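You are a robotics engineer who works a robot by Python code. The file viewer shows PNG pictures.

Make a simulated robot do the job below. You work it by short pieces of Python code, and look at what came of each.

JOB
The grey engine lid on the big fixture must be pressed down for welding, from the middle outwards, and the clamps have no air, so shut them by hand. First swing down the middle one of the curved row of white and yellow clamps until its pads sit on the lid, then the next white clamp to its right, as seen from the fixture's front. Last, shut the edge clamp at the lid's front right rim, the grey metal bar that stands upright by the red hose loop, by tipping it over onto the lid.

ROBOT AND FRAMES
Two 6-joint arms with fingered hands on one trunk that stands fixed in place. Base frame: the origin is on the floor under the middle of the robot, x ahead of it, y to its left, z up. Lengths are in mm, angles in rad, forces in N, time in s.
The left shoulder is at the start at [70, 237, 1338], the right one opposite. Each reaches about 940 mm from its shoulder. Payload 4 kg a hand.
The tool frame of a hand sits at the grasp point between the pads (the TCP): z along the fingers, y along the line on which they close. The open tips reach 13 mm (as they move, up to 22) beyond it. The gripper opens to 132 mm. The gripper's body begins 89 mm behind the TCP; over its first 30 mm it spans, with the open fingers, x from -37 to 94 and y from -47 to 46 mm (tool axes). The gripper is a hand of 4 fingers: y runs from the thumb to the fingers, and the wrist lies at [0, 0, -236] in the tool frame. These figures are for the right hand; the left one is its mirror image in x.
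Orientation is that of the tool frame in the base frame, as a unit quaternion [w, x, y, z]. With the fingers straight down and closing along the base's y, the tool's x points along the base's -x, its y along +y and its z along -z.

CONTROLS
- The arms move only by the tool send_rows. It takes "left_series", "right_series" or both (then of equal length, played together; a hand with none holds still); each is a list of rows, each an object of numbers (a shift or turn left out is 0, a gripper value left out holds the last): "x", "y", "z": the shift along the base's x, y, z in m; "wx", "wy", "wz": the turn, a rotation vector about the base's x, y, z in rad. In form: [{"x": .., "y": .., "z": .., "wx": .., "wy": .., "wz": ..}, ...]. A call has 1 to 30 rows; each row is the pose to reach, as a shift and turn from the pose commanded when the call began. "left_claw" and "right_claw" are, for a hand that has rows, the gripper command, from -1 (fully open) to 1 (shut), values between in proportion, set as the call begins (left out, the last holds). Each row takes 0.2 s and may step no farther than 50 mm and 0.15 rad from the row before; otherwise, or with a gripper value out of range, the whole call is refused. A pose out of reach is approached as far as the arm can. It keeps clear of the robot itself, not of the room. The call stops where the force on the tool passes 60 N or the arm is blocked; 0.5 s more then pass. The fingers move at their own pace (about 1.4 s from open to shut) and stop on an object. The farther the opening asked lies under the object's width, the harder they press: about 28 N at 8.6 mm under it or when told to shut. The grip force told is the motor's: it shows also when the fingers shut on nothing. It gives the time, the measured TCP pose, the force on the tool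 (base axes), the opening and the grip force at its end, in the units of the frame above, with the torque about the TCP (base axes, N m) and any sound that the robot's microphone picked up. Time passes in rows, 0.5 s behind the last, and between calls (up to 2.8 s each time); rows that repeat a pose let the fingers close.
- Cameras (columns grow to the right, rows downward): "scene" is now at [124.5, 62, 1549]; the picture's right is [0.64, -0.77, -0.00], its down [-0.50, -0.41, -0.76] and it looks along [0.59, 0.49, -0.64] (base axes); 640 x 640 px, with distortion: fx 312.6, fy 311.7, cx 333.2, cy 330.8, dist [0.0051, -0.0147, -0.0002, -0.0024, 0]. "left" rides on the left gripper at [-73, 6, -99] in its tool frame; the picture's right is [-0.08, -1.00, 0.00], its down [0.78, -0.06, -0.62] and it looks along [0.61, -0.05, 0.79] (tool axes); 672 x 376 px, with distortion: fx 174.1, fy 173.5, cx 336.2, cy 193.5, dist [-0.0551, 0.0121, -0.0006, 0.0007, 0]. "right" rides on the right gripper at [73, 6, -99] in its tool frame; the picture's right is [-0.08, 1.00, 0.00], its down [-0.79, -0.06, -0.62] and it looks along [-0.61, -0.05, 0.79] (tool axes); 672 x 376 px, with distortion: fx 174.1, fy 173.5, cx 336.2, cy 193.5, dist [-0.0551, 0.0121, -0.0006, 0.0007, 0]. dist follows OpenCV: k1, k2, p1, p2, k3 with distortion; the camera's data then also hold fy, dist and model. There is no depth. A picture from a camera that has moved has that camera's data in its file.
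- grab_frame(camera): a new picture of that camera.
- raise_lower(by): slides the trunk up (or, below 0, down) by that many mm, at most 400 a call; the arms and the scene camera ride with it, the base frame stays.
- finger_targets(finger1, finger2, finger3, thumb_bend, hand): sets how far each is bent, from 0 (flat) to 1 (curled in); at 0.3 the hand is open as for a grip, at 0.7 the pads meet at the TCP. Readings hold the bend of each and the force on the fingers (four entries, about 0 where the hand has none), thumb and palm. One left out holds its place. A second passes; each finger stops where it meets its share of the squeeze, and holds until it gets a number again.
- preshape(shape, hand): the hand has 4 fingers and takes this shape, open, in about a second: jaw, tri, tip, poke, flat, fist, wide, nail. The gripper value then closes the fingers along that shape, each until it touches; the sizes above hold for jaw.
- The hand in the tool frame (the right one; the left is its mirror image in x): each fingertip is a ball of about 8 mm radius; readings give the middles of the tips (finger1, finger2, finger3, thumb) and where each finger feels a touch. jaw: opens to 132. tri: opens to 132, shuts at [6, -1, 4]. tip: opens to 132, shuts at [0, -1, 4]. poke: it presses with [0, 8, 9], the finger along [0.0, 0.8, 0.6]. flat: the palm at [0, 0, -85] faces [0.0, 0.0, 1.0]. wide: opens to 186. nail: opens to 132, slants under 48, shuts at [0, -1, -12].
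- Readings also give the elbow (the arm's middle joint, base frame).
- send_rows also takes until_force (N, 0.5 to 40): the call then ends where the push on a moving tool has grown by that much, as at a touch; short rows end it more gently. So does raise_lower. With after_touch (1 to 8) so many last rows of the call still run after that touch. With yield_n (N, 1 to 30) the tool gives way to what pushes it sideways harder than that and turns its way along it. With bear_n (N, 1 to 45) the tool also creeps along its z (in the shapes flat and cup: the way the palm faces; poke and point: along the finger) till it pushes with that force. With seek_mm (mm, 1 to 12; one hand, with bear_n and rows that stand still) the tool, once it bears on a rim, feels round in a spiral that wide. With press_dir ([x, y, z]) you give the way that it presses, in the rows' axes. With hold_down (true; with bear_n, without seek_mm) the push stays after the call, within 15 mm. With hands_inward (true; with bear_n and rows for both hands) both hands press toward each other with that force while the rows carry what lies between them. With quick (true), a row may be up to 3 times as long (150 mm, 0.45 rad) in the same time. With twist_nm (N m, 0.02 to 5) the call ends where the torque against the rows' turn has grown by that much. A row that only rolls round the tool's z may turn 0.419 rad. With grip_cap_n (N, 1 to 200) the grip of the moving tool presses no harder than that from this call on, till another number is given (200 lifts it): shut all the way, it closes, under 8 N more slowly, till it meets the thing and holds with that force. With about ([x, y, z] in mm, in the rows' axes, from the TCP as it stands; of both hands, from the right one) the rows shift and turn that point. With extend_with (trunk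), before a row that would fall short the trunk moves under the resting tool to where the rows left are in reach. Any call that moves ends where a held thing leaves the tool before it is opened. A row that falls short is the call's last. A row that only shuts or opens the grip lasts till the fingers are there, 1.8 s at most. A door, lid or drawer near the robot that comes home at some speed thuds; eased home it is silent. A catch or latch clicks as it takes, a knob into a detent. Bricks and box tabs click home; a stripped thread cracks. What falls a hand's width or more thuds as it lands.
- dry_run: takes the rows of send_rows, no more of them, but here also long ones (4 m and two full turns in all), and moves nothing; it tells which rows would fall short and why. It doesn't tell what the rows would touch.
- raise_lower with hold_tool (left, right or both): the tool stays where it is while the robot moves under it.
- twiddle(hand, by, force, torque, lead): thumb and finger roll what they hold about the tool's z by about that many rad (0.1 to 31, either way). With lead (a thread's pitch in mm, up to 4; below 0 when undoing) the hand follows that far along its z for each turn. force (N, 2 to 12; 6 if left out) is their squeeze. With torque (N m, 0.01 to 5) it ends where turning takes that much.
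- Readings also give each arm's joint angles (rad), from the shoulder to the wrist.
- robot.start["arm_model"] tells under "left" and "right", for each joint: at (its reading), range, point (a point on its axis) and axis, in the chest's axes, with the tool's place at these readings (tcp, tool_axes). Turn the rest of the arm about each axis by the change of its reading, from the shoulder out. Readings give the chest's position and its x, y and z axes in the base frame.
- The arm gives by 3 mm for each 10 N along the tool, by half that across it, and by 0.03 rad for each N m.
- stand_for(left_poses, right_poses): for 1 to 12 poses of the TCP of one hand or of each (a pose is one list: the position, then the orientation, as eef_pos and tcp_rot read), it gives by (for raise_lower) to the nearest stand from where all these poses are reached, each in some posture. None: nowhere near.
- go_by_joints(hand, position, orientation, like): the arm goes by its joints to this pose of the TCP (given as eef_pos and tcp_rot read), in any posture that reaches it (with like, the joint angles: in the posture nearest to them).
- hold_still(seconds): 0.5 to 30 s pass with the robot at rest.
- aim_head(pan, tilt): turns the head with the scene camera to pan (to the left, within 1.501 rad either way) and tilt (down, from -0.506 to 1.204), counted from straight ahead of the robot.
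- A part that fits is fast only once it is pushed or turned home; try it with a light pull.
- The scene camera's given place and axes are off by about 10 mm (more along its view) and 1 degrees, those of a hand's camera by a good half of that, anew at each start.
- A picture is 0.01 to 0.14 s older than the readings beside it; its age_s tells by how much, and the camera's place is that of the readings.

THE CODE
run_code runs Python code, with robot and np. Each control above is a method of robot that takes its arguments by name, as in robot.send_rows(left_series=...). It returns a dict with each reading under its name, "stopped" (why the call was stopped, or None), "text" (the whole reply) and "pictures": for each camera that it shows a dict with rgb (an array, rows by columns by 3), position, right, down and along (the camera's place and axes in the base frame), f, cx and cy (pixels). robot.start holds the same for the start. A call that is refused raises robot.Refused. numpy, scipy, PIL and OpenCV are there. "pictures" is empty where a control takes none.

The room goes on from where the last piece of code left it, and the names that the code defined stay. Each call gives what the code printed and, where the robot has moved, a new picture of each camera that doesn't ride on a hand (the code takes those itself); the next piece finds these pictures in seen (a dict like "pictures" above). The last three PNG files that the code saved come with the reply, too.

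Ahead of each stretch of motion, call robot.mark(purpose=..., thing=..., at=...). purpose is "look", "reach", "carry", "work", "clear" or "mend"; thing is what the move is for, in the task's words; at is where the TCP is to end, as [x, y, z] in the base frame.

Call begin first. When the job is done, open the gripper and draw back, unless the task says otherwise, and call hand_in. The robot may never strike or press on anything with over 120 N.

Request:
begin()

```text
The code runs in /workdir/runs/start0.
t: 0.0
left_eef_pos: [317.9, 406.8, 1387.9]
left_tcp_rot: [0.0, 0.0, 1.0, 0.0]
left_force: [0.4, -0.9, -0.9]
left_ft_torque: [-0.02, -0.03, 0.02]
left_grip_width: 131.9
left_grasp_force: 0.0
left_shape: jaw
left_bend: [0.3, 0.3, 0.3, 0.3]
left_finger forces: [0.0, 0.0, 0.0, 0.1, 0.0, 0.0]
left_fingertips: [[-23.2, 74.3, 4.6], [-0.4, 74.2, 5.6], [22.7, 74.0, 5.0], [0.6, -76.4, 3.8]]
left_joint angles: [0.456, 2.29, 0.0, 2.059, -0.749, 1.682, -1.208]
left_elbow: [-7.5, 510.1, 1564.2]
right_eef_pos: [666.4, 38.6, 1354.1]
right_tcp_rot: [-0.001, 0.0, 1.0, 0.0]
right_force: [0.0, 0.2, 0.8]
right_ft_torque: [-0.01, -0.01, -0.02]
right_grip_width: 131.6
right_grasp_force: 0.1
right_shape: jaw
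right_bend: [0.3, 0.3, 0.3, 0.3]
right_finger forces: [0.0, 0.0, 0.1, 0.1, 0.1, 0.1]
right_fingertips: [[22.8, 74.1, 5.0], [0.2, 73.9, 5.8], [-22.5, 74.5, 5.1], [-0.5, -74.9, 4.2]]
right_joint angles: [1.901, -0.403, 0.0, 0.138, 0.141, -2.011, -1.127]
right_elbow: [370.6, -98.0, 1472.6]
trunk travel left (down, up): [-820.0, 120.0]
chest position: [1.0, 0.6, 1336.1]
chest axes: [[1.0, 0.0003, -0.0003], [-0.0003, 1.0, -0.0001], [0.0003, 0.0001, 1.0]]
head pan, tilt: [0.695, 0.7]
at 0 s; pictures: scene
```

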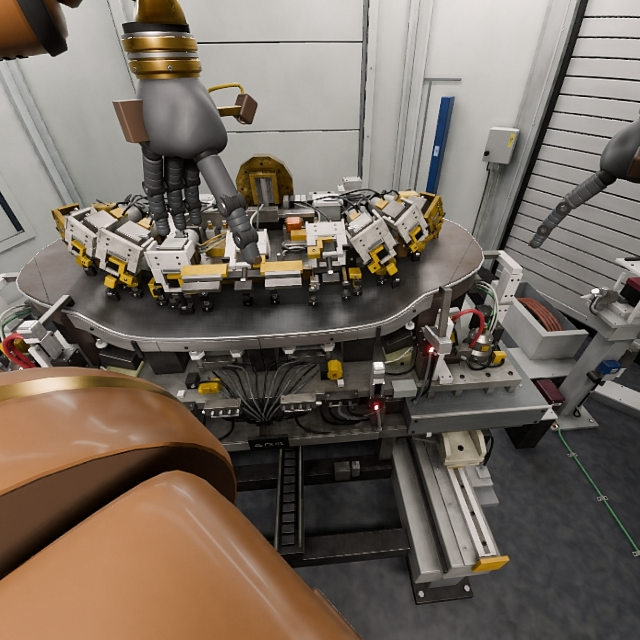

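```python
from PIL import Image
import cv2, json
print(robot.start.keys())
print(robot.start['text'] if 'text' in robot.start else '')
print(json.dumps(robot.start['arm_model'],default=str))
def save(p,name,scale=1,crop=None):
    im=Image.fromarray(p['rgb'].astype(np.uint8))
    if crop: im=im.crop(crop)
    if scale!=1: im=im.resize((int(im.width*scale),int(im.height*scale)),Image.LANCZOS)
    im.save(name)
P0={}
for c in ['scene','left','right']:
    r=robot.grab_frame(camera=c)
    p=r['pictures'][c]; P0[c]=p
    print(c,{k:v for k,v in p.items() if k!='rgb'})
save(P0['scene'],'s.png',3,(0,130,560,480))
save(P0['left'],'l.png',2)
save(P0['right'],'r.png',2)
```

```text
dict_keys(['stopped', 'text', 't', 'left_eef_pos', 'left_tcp_rot', 'left_force', 'left_ft_torque', 'left_grip_width', 'left_grasp_force', 'left_shape', 'left_bend', 'left_finger forces', 'left_fingertips', 'left_joint angles', 'left_elbow', 'right_eef_pos', 'right_tcp_rot', 'right_force', 'right_ft_torque', 'right_grip_width', 'right_grasp_force', 'right_shape', 'right_bend', 'right_finger forces', 'right_fingertips', 'right_joint angles', 'right_elbow', 'trunk travel left (down, up)', 'chest position', 'chest axes', 'head pan, tilt', 'pictures', 'arm_model'])
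t: 0.0
left_eef_pos: [317.9, 406.8, 1387.9]
left_tcp_rot: [0.0, 0.0, 1.0, 0.0]
left_force: [0.4, -0.9, -0.9]
left_ft_torque: [-0.02, -0.03, 0.02]
left_grip_width: 131.9
left_grasp_force: 0.0
left_shape: jaw
left_bend: [0.3, 0.3, 0.3, 0.3]
left_finger forces: [0.0, 0.0, 0.0, 0.1, 0.0, 0.0]
left_fingertips: [[-23.2, 74.3, 4.6], [-0.4, 74.2, 5.6], [22.7, 74.0, 5.0], [0.6, -76.4, 3.8]]
left_joint angles: [0.456, 2.29, 0.0, 2.059, -0.749, 1.682, -1.208]
left_elbow: [-7.5, 510.1, 1564.2]
right_eef_pos: [666.4, 38.6, 1354.1]
right_tcp_rot: [-0.001, 0.0, 1.0, 0.0]
right_force: [0.0, 0.2, 0.8]
right_ft_torque: [-0.01, -0.01, -0.02]
right_grip_width: 131.6
right_grasp_force: 0.1
right_shape: jaw
right_bend: [0.3, 0.3, 0.3, 0.3]
right_finger forces: [0.0, 0.0, 0.1, 0.1, 0.1, 0.1]
right_fingertips: [[22.8, 74.1, 5.0], [0.2, 73.9, 5.8], [-22.5, 74.5, 5.1], [-0.5, -74.9, 4.2]]
right_joint angles: [1.901, -0.403, 0.0, 0.138, 0.141, -2.011, -1.127]
right_elbow: [370.6, -98.0, 1472.6]
trunk travel left (down, up): [-820.0, 120.0]
chest position: [1.0, 0.6, 1336.1]
chest axes: [[1.0, 0.0003, -0.0003], [-0.0003, 1.0, -0.0001], [0.0003, 0.0001, 1.0]]
head pan, tilt: [0.695, 0.7]
{"left": {"at": [0.45501, 2.289, 0.0, 2.05879, -0.74857, 1.68215, -1.20724], "range": [[-1.15192, 2.96706], [-0.40143, 2.56563], [0.0, 0.0], [0.03491, 2.51327], [-2.86234, 2.86234], [-2.00713, 2.00713], [-3.00197, 3.00197]], "point": [[69.6, 163.6, 0.3], [69.6, 236.5, 0.3], [38.5, 317.5, 63.9], [-6.0, 506.3, 225.9], [100.7, 488.6, 260.9], [316.5, 406.6, 286.7], [316.5, 406.6, 231.7]], "axis": [[0.0, -1.0, -0.0001], [0.8982, -0.0001, 0.4397], [0.0, 0.0, 0.0], [0.3311, 0.6582, -0.6762], [-0.929, 0.353, -0.1112], [0.3552, 0.9348, 0.0003], [-0.0003, -0.0002, 1.0]], "slides": [false, false, false, false, false, false, false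], "tcp": [316.6, 406.6, 50.4], "tool_axes": [[-1.0, -0.0004, -0.0003], [-0.0004, 1.0, 0.0002], [0.0003, 0.0002, -1.0]]}, "right": {"at": [1.90014, -0.40282, 0.0, 0.1384, 0.14067, -2.00992, -1.12766], "range": [[-1.15192, 2.96706], [-0.40143, 2.56563], [0.0, 0.0], [0.03491, 2.51327], [-2.86234, 2.86234], [-2.00713, 2.00713], [-3.00197, 3.00197]], "point": [[69.6, -164.0, 0.2], [69.6, -236.9, 0.2], [163.2, -194.8, 32.3], [371.4, -96.4, 136.6], [474.6, -52.3, 155.1], [664.5, 37.9, 253.9], [664.5, 37.9, 198.9]], "axis": [[0.0, -1.0, -0.0001], [0.3237, 0.0001, -0.9462], [0.0, 0.0, 0.0], [0.371, -0.92, 0.1268], [0.8174, 0.3883, 0.4255], [0.4291, -0.9033, -0.0001], [0.0002, 0.0002, -1.0]], "slides": [false, false, false, false, false, false, false], "tcp": [664.5, 38.0, 17.6], "tool_axes": [[-1.0, -0.0003, -0.0002], [-0.0003, 1.0, 0.0002], [0.0002, 0.0002, -1.0]]}}
scene {'position': array([ 124.5,   62. , 1549. ]), 'right': array([ 6.401e-01, -7.683e-01, -1.000e-04]), 'down': array([-0.4952, -0.4125, -0.7646]), 'along': array([ 0.5874,  0.4895, -0.6445]), 'f': 312.6, 'cx': 333.2, 'cy': 330.8, 'fy': 311.7, 'dist': array([ 0.0051, -0.0147, -0.0002, -0.0024,  0.    ]), 'model': 'radial', 'age_s': 0.036}
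left {'position': array([ 390.6,  412.9, 1486.3]), 'right': array([ 0.0796, -0.9968, -0.0012]), 'down': array([-0.7846, -0.0634,  0.6167]), 'along': array([-0.6148, -0.0481, -0.7872]), 'f': 174.1, 'cx': 336.2, 'cy': 193.5, 'fy': 173.5, 'dist': array([-0.0551,  0.0121, -0.0006,  0.0007,  0.    ]), 'model': 'radial', 'age_s': 0.042}
right {'position': array([ 591.5,   43.6, 1454.8]), 'right': array([ 7.72e-02,  9.97e-01, -4.00e-04]), 'down': array([ 0.7849, -0.0605,  0.6167]), 'along': array([ 0.6148, -0.0479, -0.7872]), 'f': 174.1, 'cx': 336.2, 'cy': 193.5, 'fy': 173.5, 'dist': array([-0.0551,  0.0121, -0.0006,  0.0007,  0.    ]), 'model': 'radial', 'age_s': 0.033}
at 0 s; pictures: s.png, l.png, r.png
```

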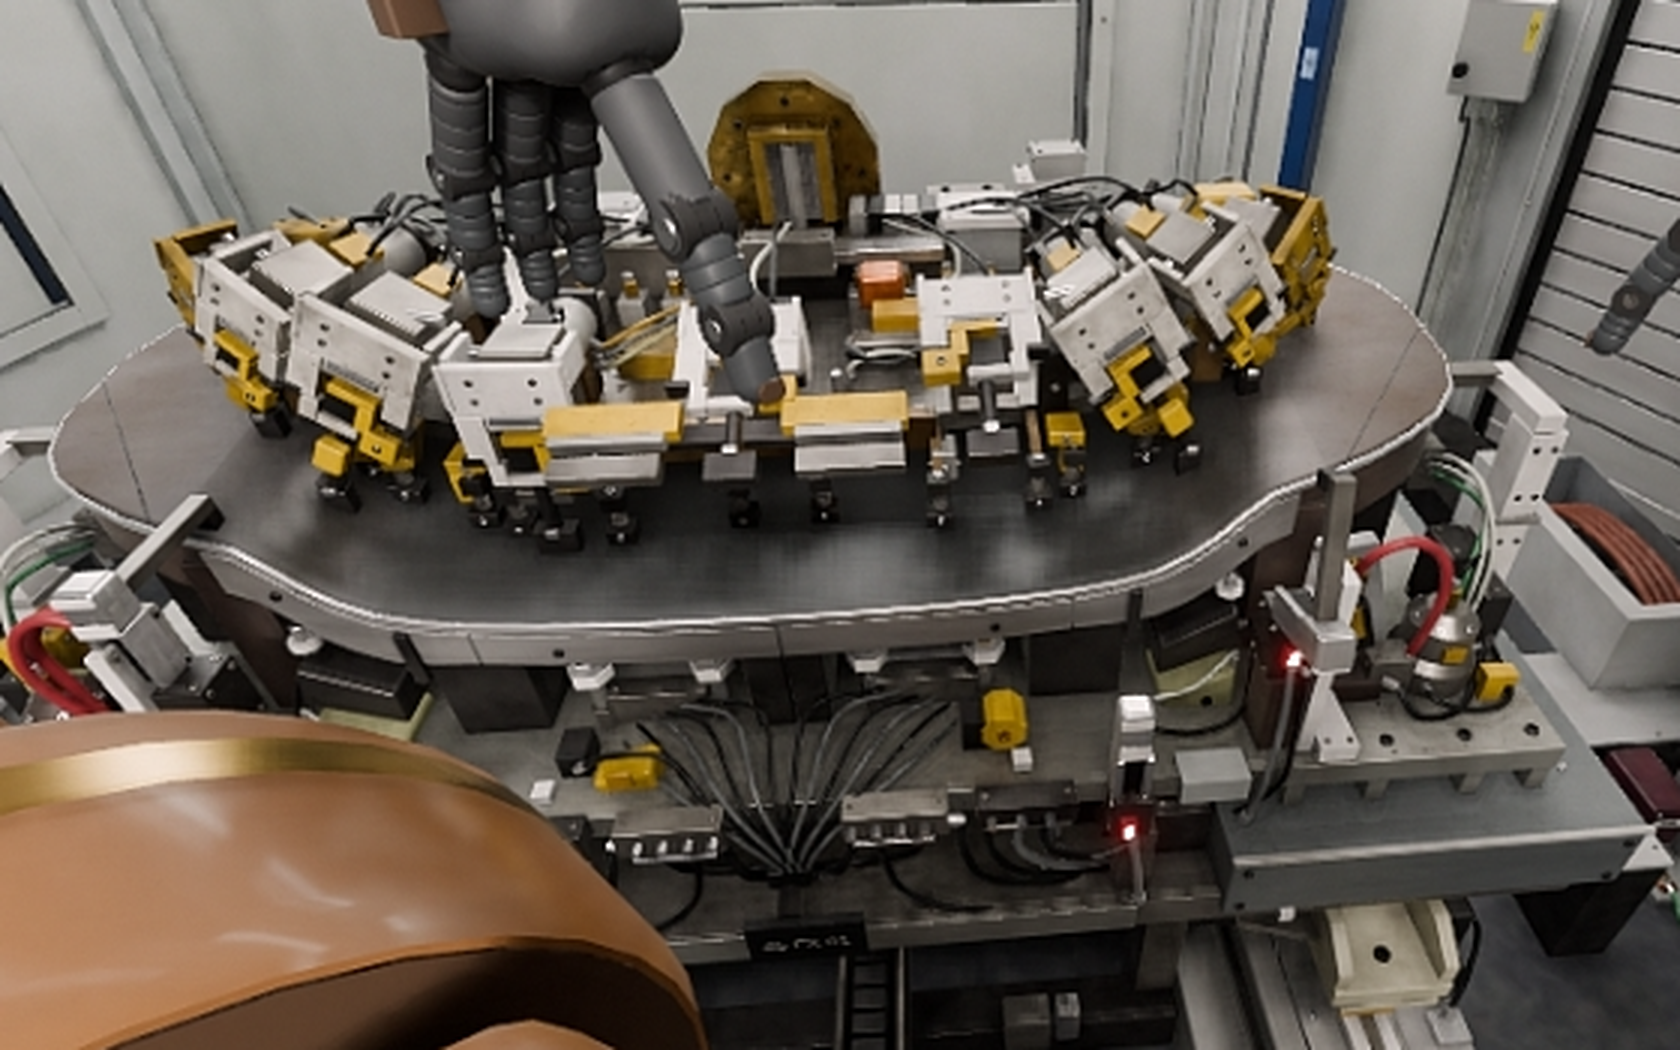

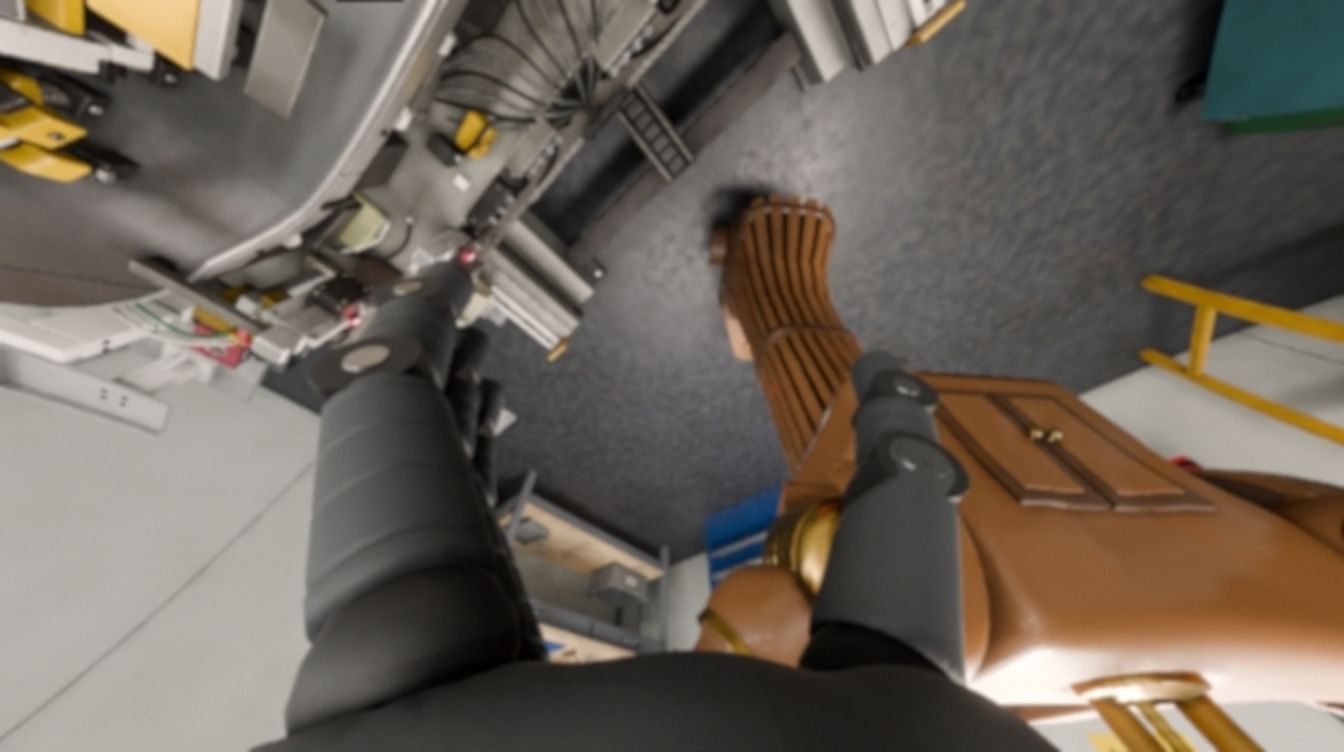

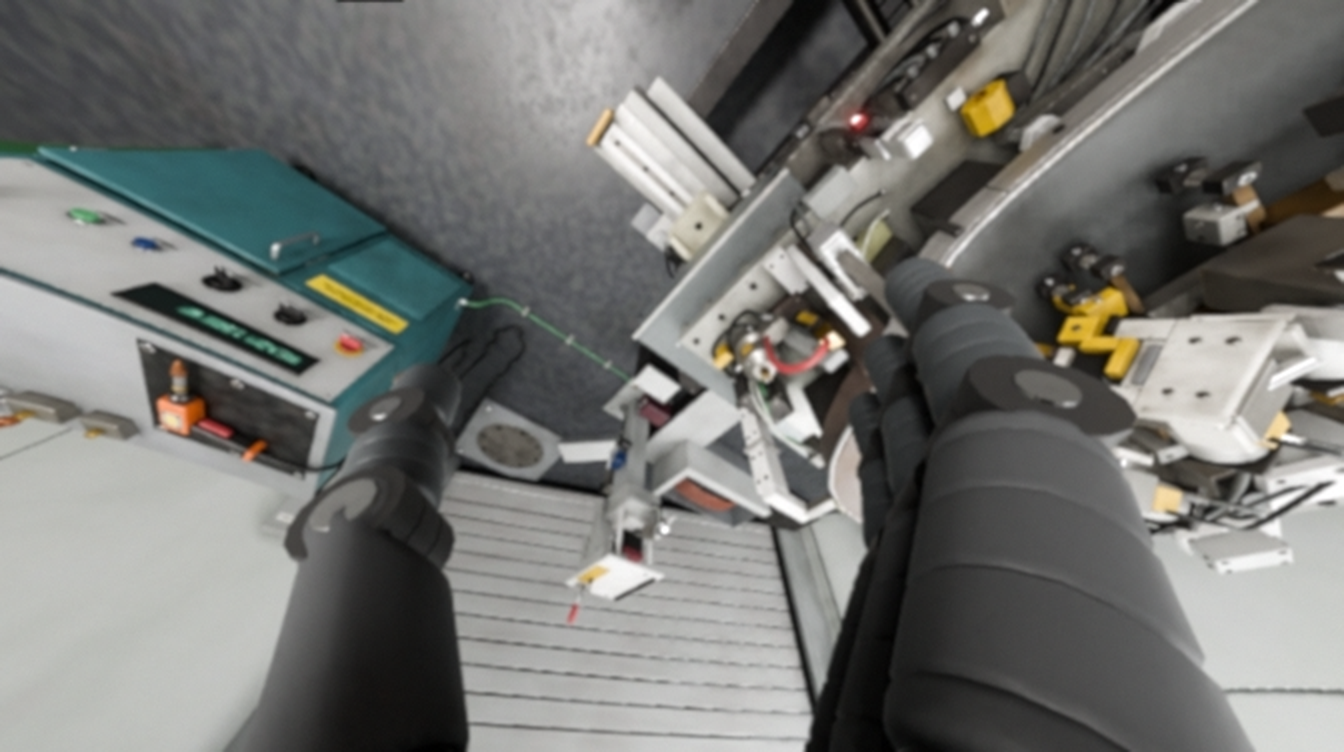

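```python
save(P0['scene'],'a.png',7,(140,180,390,330))
save(P0['scene'],'b.png',7,(380,240,530,400))
save(P0['right'],'c.png',5,(340,0,672,290))
```

```text
at 0 s; pictures: a.png, b.png, c.png
```

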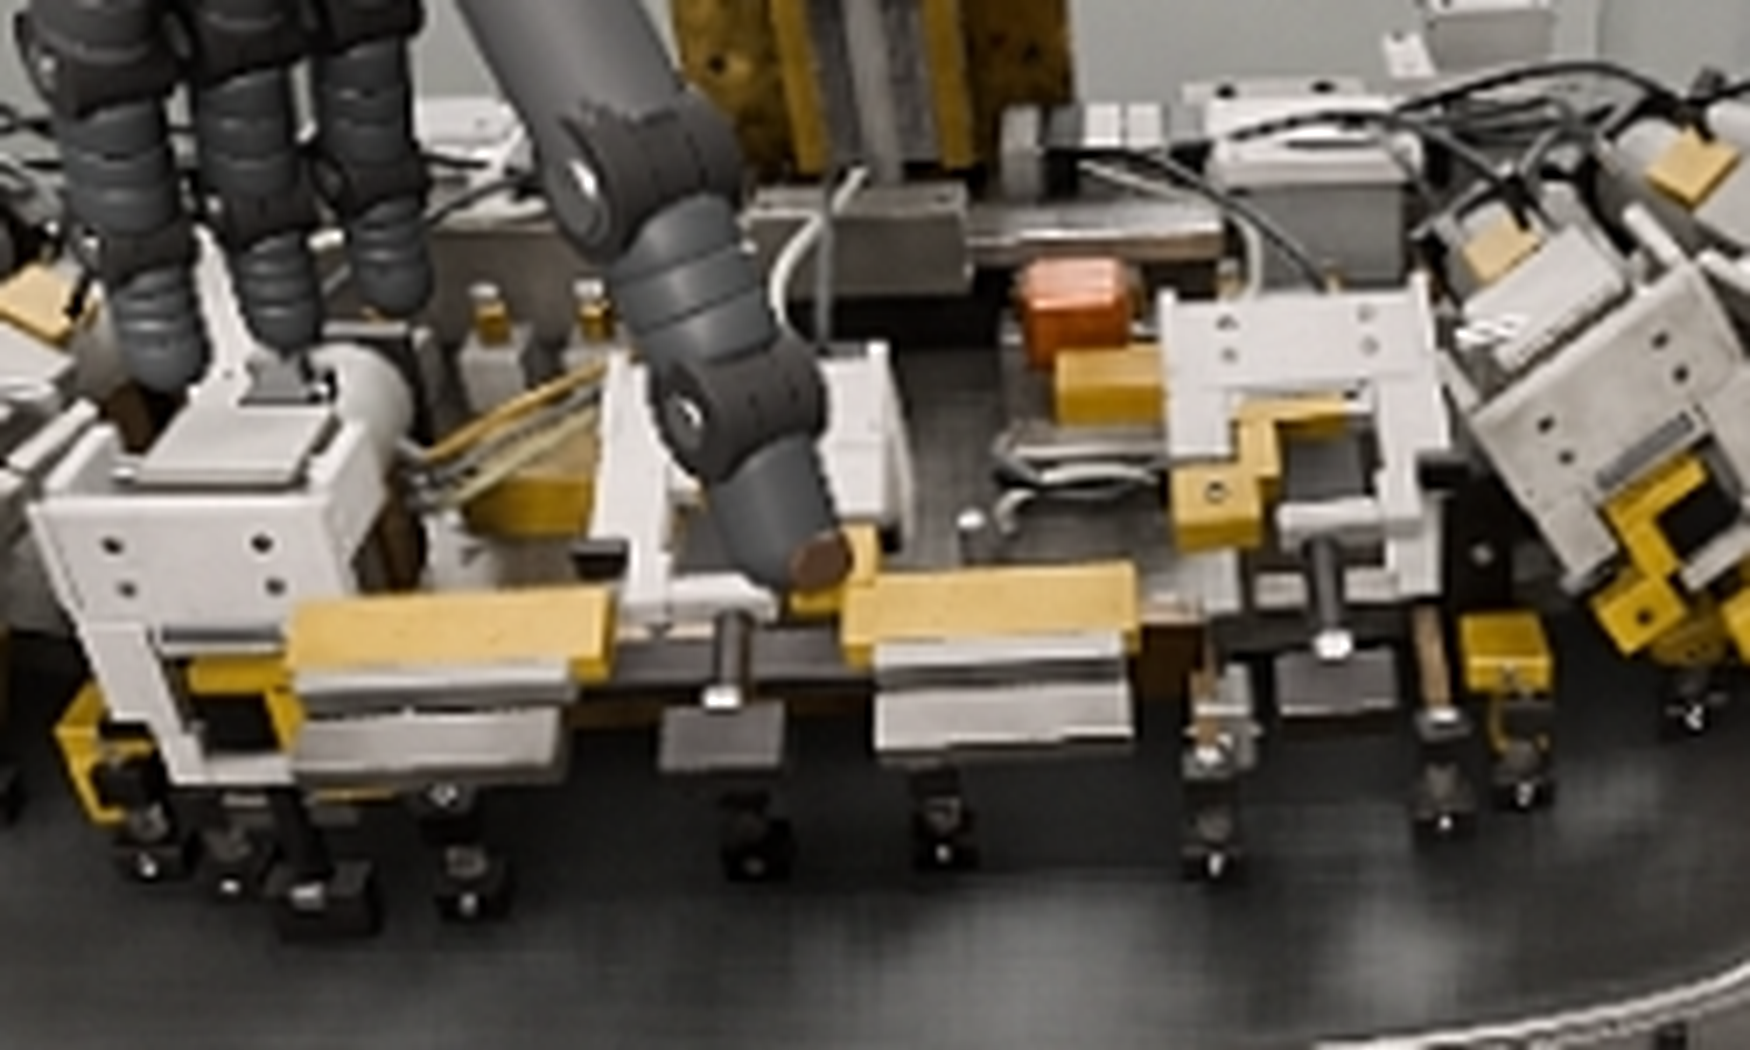

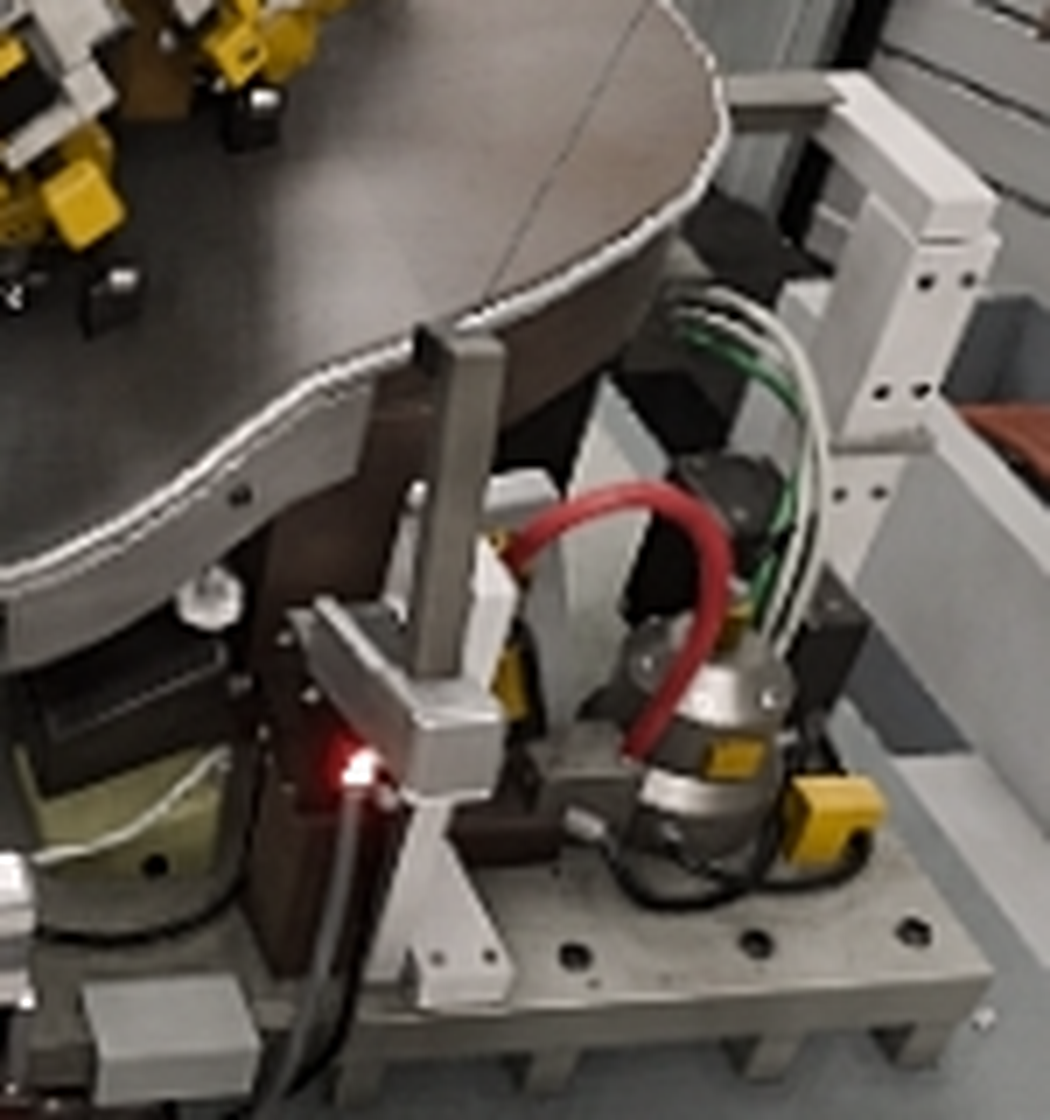

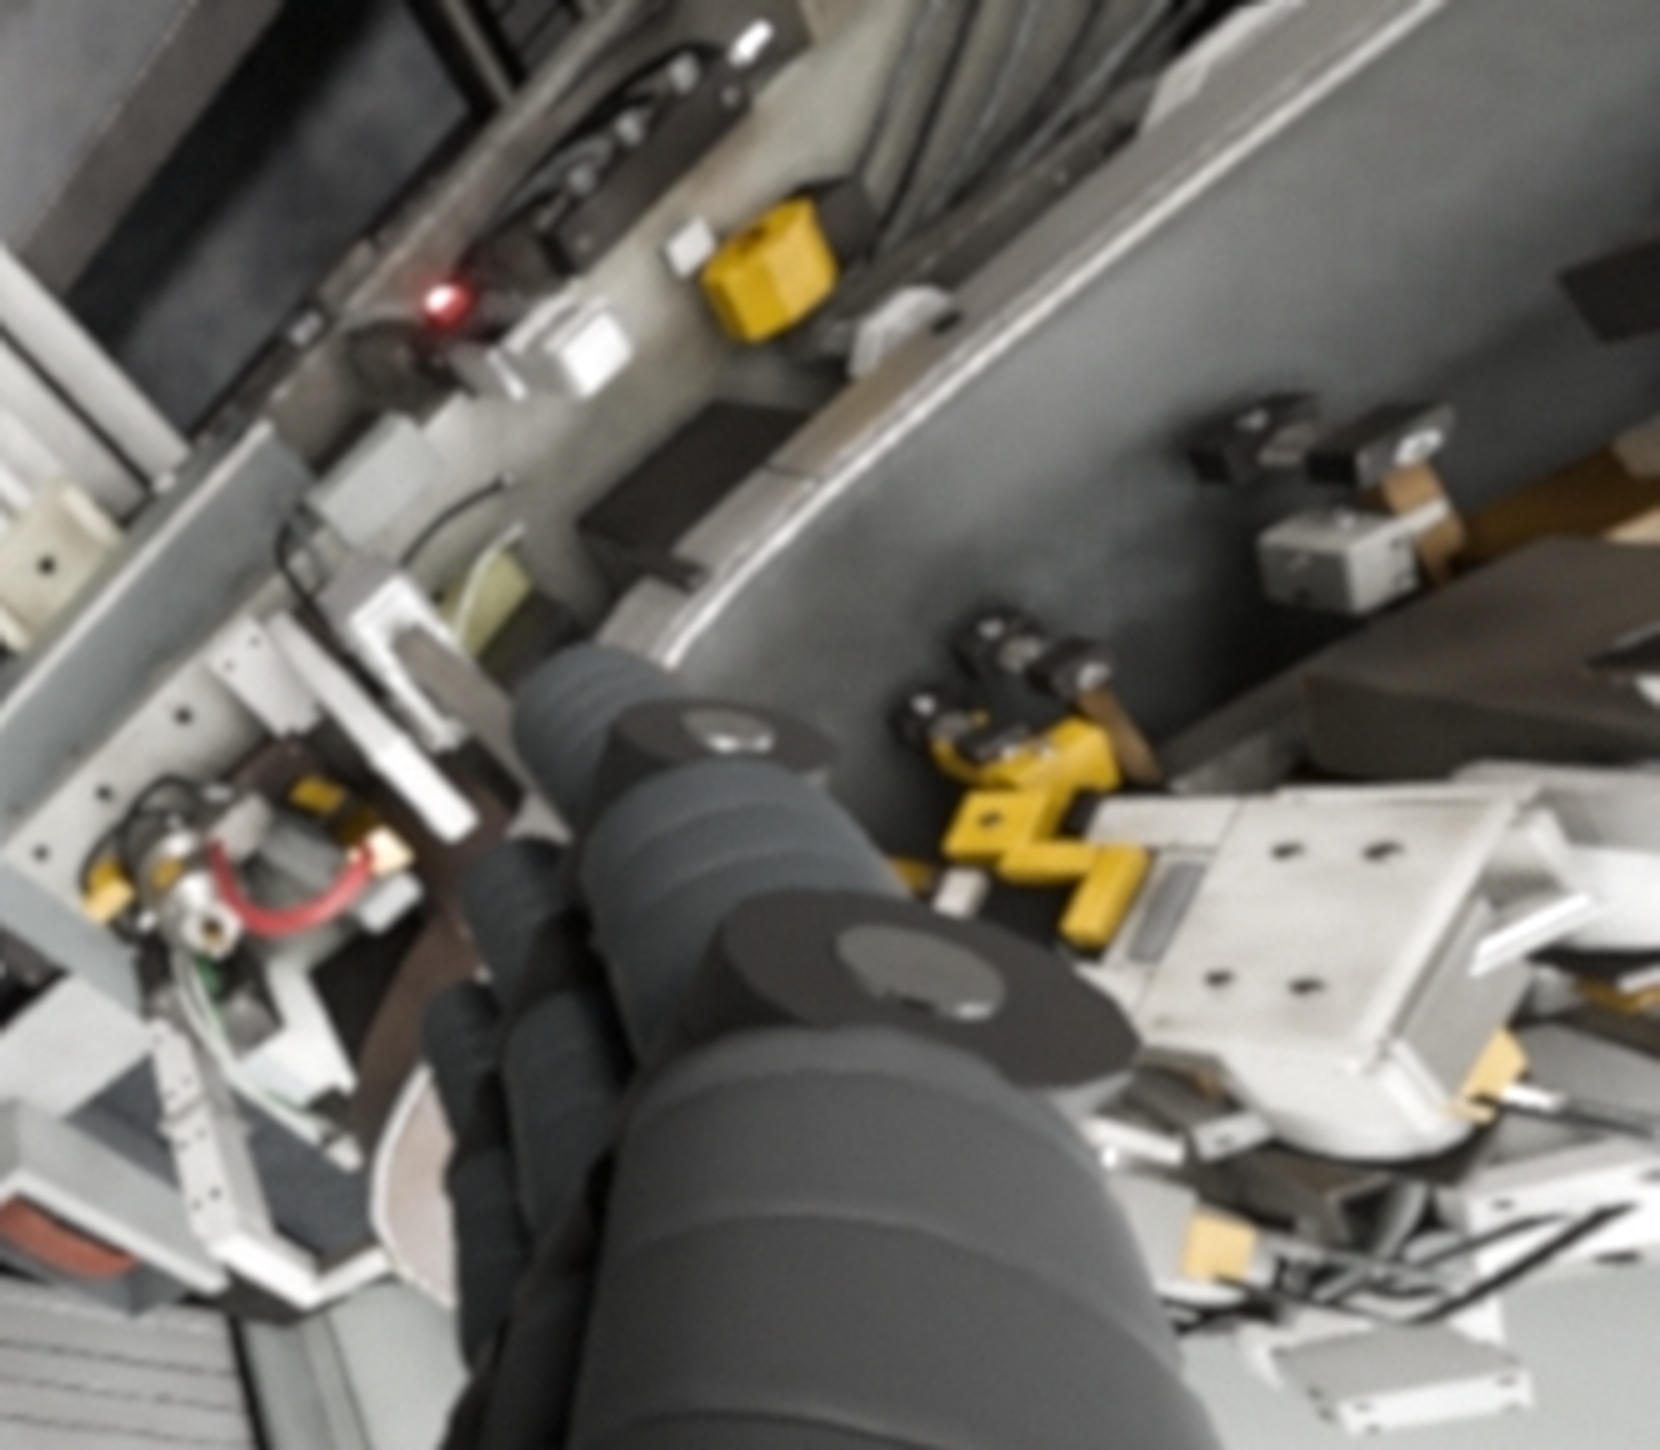

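```python
def Kof(p): return np.array([[p['f'],0,p['cx']],[0,p['fy'],p['cy']],[0,0,1.]])
def Rof(p): return np.array([p['right'],p['down'],p['along']],float)
def ray(p,u,v):
    n=cv2.undistortPointsIter(np.array([[[u,v]]],float),Kof(p),np.array(p['dist'],float),None,None,(cv2.TERM_CRITERIA_COUNT|cv2.TERM_CRITERIA_EPS,100,1e-9))[0,0]
    d=Rof(p).T@np.array([n[0],n[1],1]); return np.array(p['position'],float),d/np.linalg.norm(d)
def proj(p,X):
    X=np.atleast_2d(np.array(X,float)); c=(X-p['position'])@Rof(p).T
    return cv2.projectPoints(c,np.zeros(3),np.zeros(3),Kof(p),np.array(p['dist'],float))[0][:,0]
def tri(*obs):
    A=np.zeros((3,3));b=np.zeros(3);rs=[]
    for p,u,v in obs:
        o,d=ray(p,u,v);M=np.eye(3)-np.outer(d,d);A+=M;b+=M@o;rs.append((o,M))
    X=np.linalg.solve(A,b)
    return X,[round(float(np.linalg.norm(M@(X-o))),1) for o,M in rs]
def onz(p,u,v,z):
    o,d=ray(p,u,v);return o+d*(z-o[2])/d[2]
np.set_printoptions(precision=1,suppress=True)
S,L,R=P0['scene'],P0['left'],P0['right']
def sa(x,y): return (S,140+x/7-.5,180+y/7-.5)
def sb(x,y): return (S,380+x/7-.5,240+y/7-.5)
def ss(x,y): return (S,x/3-.5,130+y/3-.5)
def rc(x,y): return (R,340+x/5-.5,y/5-.5)
def l2(x,y): return (L,x/2-.5,y/2-.5)
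print('led',tri(ss(1129,831),rc(443,300)))
print('hole1',tri(sb(575,957),rc(183,716)))
print('hole2',tri(sb(757,943),rc(104,793)))
print('hole3',tri(sb(913,932),rc(40,853)))
print('pad1',tri(sa(1215,862),rc(1255,420)))
print('pad2',tri(sa(1444,820),rc(990,628)))
print('pad3',tri(sa(1524,793),rc(925,702)))
print('bolt',tri(sa(1210,745),rc(1420,442)))
print('wh hole a',tri(sa(1546,425),rc(1287,852)))
print('wh hole b',tri(sa(1566,457),rc(1217,978)))
print('wh hole b2',tri(sa(1660,341),rc(1382,850)))
print('wh hole a2',tri(sa(1546,425),rc(1382,850)))
print('wh hole a3',tri(sa(1566,457),rc(1287,852)))
print('wh hole a4',tri(sa(1660,341),rc(1305,986)))
print('wh hole a5',tri(sa(1681,373),rc(1217,978)))
save(L,'a.png',6,(0,0,260,220))
save(S,'b.png',7,(0,180,220,400))
```

```text
led (array([604.2, 308.8, 831.3]), [1.0, 1.0])
hole1 (array([839.8, 166.4, 854.9]), [0.9, 0.9])
hole2 (array([896.7, 110.1, 854.9]), [1.0, 1.0])
hole3 (array([945.7,  60.4, 854.7]), [0.5, 0.5])
pad1 (array([ 665.6,  590.4, 1024. ]), [2.0, 2.0])
pad2 (array([ 747.7,  532.9, 1026.5]), [1.1, 1.1])
pad3 (array([ 783.1,  517.1, 1029.9]), [1.9, 1.9])
bolt (array([ 671.9,  595.3, 1074.2]), [0.2, 0.2])
wh hole a (array([ 781.7,  513.8, 1192.6]), [3.8, 3.8])
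wh hole b (array([ 849.8,  553.4, 1164.5]), [15.1, 15.1])
wh hole b2 (array([ 743.9,  442. , 1251.9]), [7.5, 7.5])
wh hole a2 (array([ 768.3,  506.4, 1206.4]), [2.8, 2.8])
wh hole a3 (array([ 777. ,  502.4, 1191.7]), [2.8, 2.8])
wh hole a4 (array([ 804.2,  482.2, 1233.7]), [2.7, 2.7])
wh hole a5 (array([ 811.8,  476.4, 1220. ]), [2.2, 2.2])
at 0 s; pictures: a.png, b.png
```

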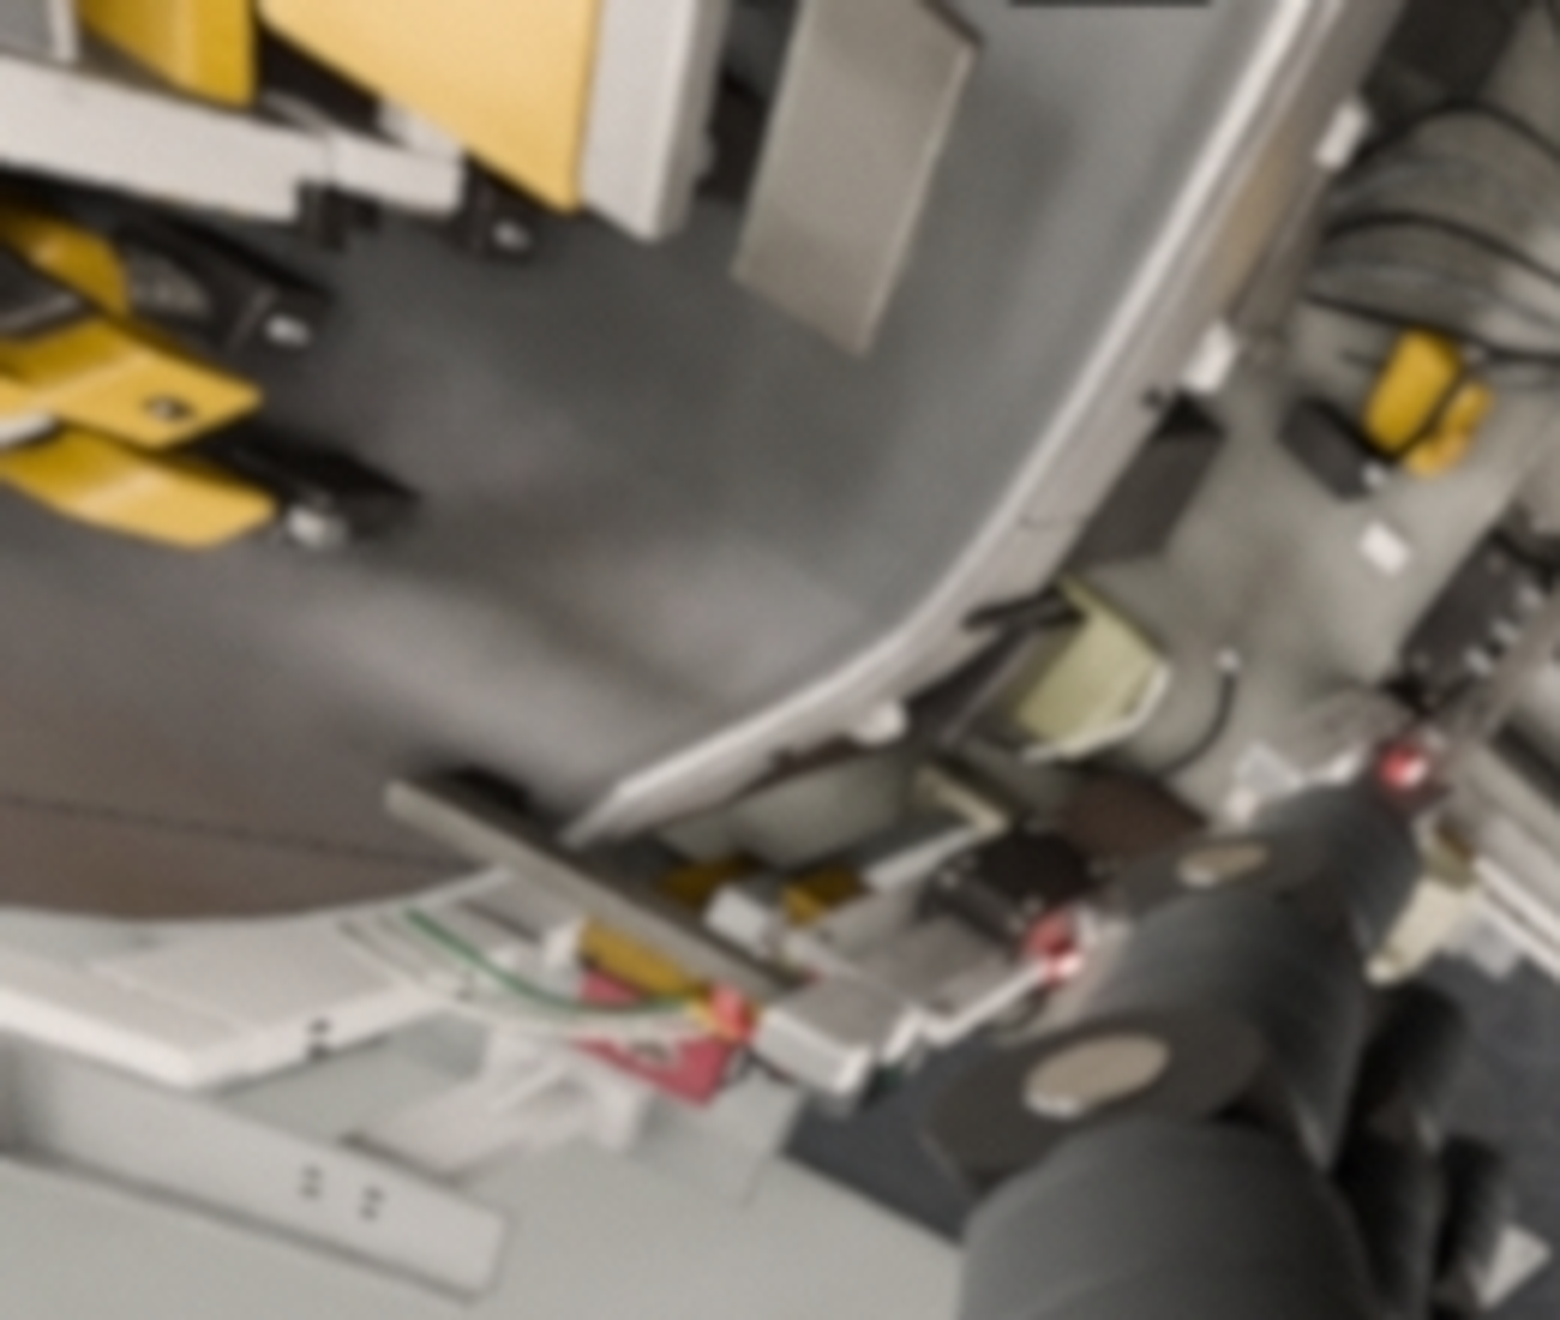

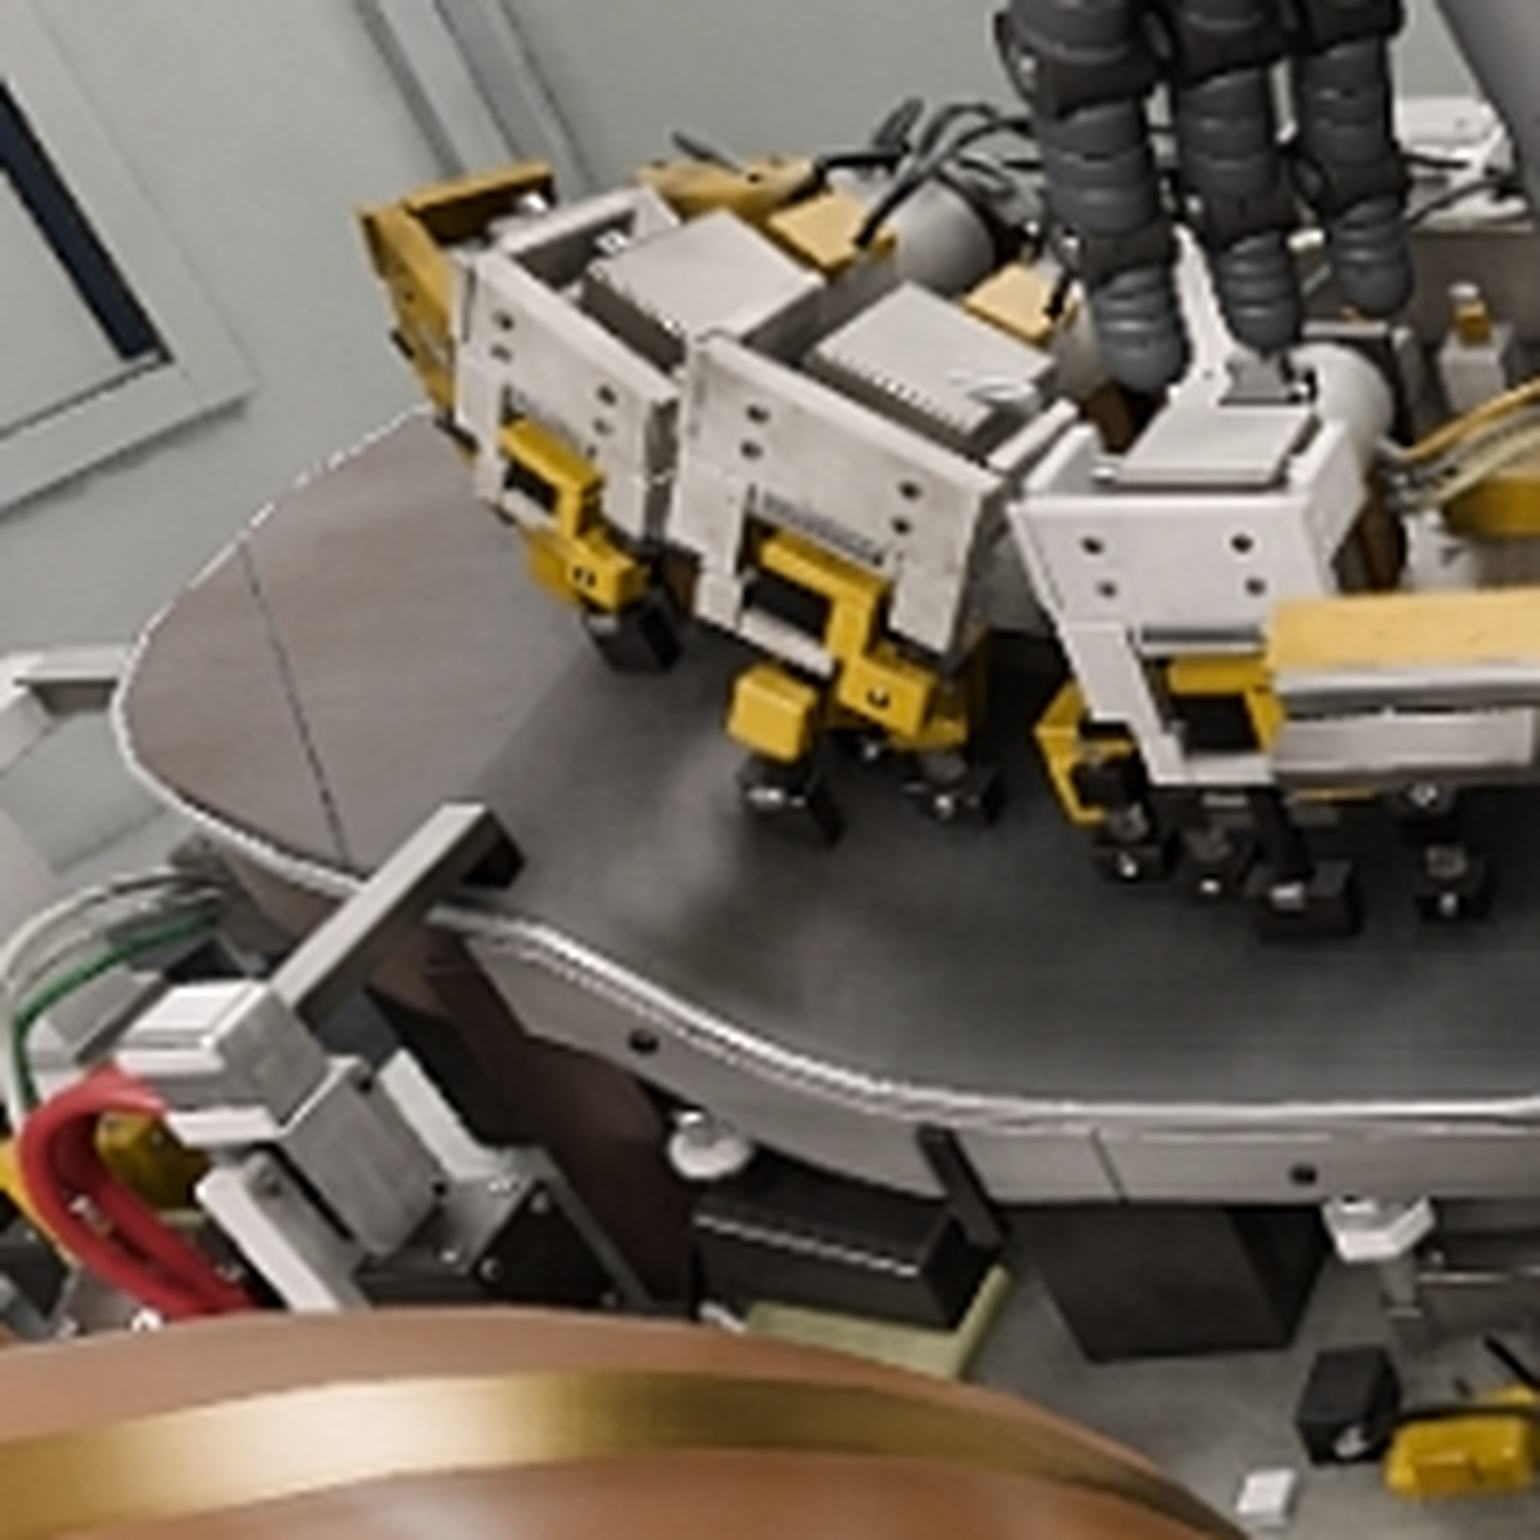

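```python
c45=np.sqrt(.5)
U=np.array([c45,-c45,0]);V=np.array([c45,c45,0]);Z=np.array([0,0,1.])
F=np.array([U,V,Z])
def f(X): return F@np.array(X,float)
def b(q): return F.T@np.array(q,float)
def T(name,*o):
    X,e=tri(*o);print(name,f(X),e);return f(X)
def la(x,y): return (L,x/6-.5,y/6-.5)
def sc(x,y): return (S,x/7-.5,180+y/7-.5)
T('yel corner',sa(288,660),la(575,205))
T('yel corner back',sa(293,603),la(262,20))
T('grey piece',sa(300,697),la(655,240))
T('plate back',sa(303,722),la(735,272))
T('plate front',sa(295,768),la(865,352))
T('left bar tip',sc(445,808),la(388,800))
T('left bar tip2',sc(483,805),la(395,782))
T('yellow hole',sc(878,695),la(170,410))
T('pad',sc(765,797),la(310,530))
T('pad',sc(948,800),la(285,328))
T('pad',sc(1128,866),la(510,236))
T('rim hole',sc(1303,1173),la(1155,398))
T('pad1',sa(1215,862),rc(1255,420))
T('pad2',sa(1444,820),rc(990,628))
T('pad3',sa(1524,793),rc(925,702))
T('wh a2',sa(1546,425),rc(1382,850))
T('wh a3',sa(1566,457),rc(1287,852))
T('wh a4',sa(1660,341),rc(1305,986))
T('wh a5',sa(1681,373),rc(1217,978))
T('plate R',sa(1283,715),rc(1560,272))
T('plate R',sa(1395,706),rc(1607,340))
T('block',sb(420,715),rc(350,620))
T('block',sb(500,715),rc(350,620))
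T('block',sb(420,715),rc(400,575))
for k in ['left_eef_pos','right_eef_pos','left_elbow','right_elbow']: print(k,f(robot.start[k]))
print('cams',f(S['position']),f(L['position']),f(R['position']))
print('shoulders',f([70,237,1338]),f([70,-237,1338]))
```

```text
yel corner [-248.6  807.8 1176.9] [3.9, 3.9]
yel corner back [-256.5  843.3 1179.7] [3.1, 3.1]
grey piece [-248.2  803.1 1166.2] [2.4, 2.4]
plate back [-244.9  793.1 1161.9] [3.3, 3.3]
plate front [-242.1  770.6 1157.8] [3.9, 3.9]
left bar tip [-619.9  907.7 1074.6] [2.0, 2.0]
left bar tip2 [-602.3  903.8 1077.7] [1.7, 1.7]
yellow hole [-453.4  928.  1104. ] [2.0, 2.0]
pad [-535.   954.6 1045.3] [0.1, 0.1]
pad [-480.   981.7 1021.9] [1.3, 1.3]
pad [-403.4  955.  1001. ] [1.3, 1.3]
rim hole [-306.5  809.9  945.7] [3.3, 3.3]
pad1 [  53.2  888.1 1024. ] [2.0, 2.0]
pad2 [ 151.9  905.5 1026.5] [1.1, 1.1]
pad3 [ 188.   919.4 1029.9] [1.9, 1.9]
wh a2 [ 185.2  901.3 1206.4] [2.8, 2.8]
wh a3 [ 194.1  904.7 1191.7] [2.8, 2.8]
wh a4 [ 227.7  909.6 1233.7] [2.7, 2.7]
wh a5 [ 237.2  910.8 1220. ] [2.2, 2.2]
plate R [  81.2  797.2 1138.4] [7.0, 7.0]
plate R [ 114.7  778.7 1166.5] [6.6, 6.6]
block [ 359.7  665.9 1033.6] [8.9, 8.9]
block [ 366.6  644.6 1060.7] [0.1, 0.1]
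block [ 340.2  645.8 1060.8] [1.0, 1.0]
left_eef_pos [ -62.9  512.4 1387.9]
right_eef_pos [ 443.9  498.5 1354.1]
left_elbow [-366.   355.4 1564.2]
right_elbow [ 331.4  192.8 1472.6]
cams [  44.2  131.9 1549. ] [ -15.8  568.2 1486.3] [ 387.4  449.1 1454.8]
shoulders [-118.1  217.1 1338. ] [ 217.1 -118.1 1338. ]
at 0 s; pictures: none, as the robot has not moved
```

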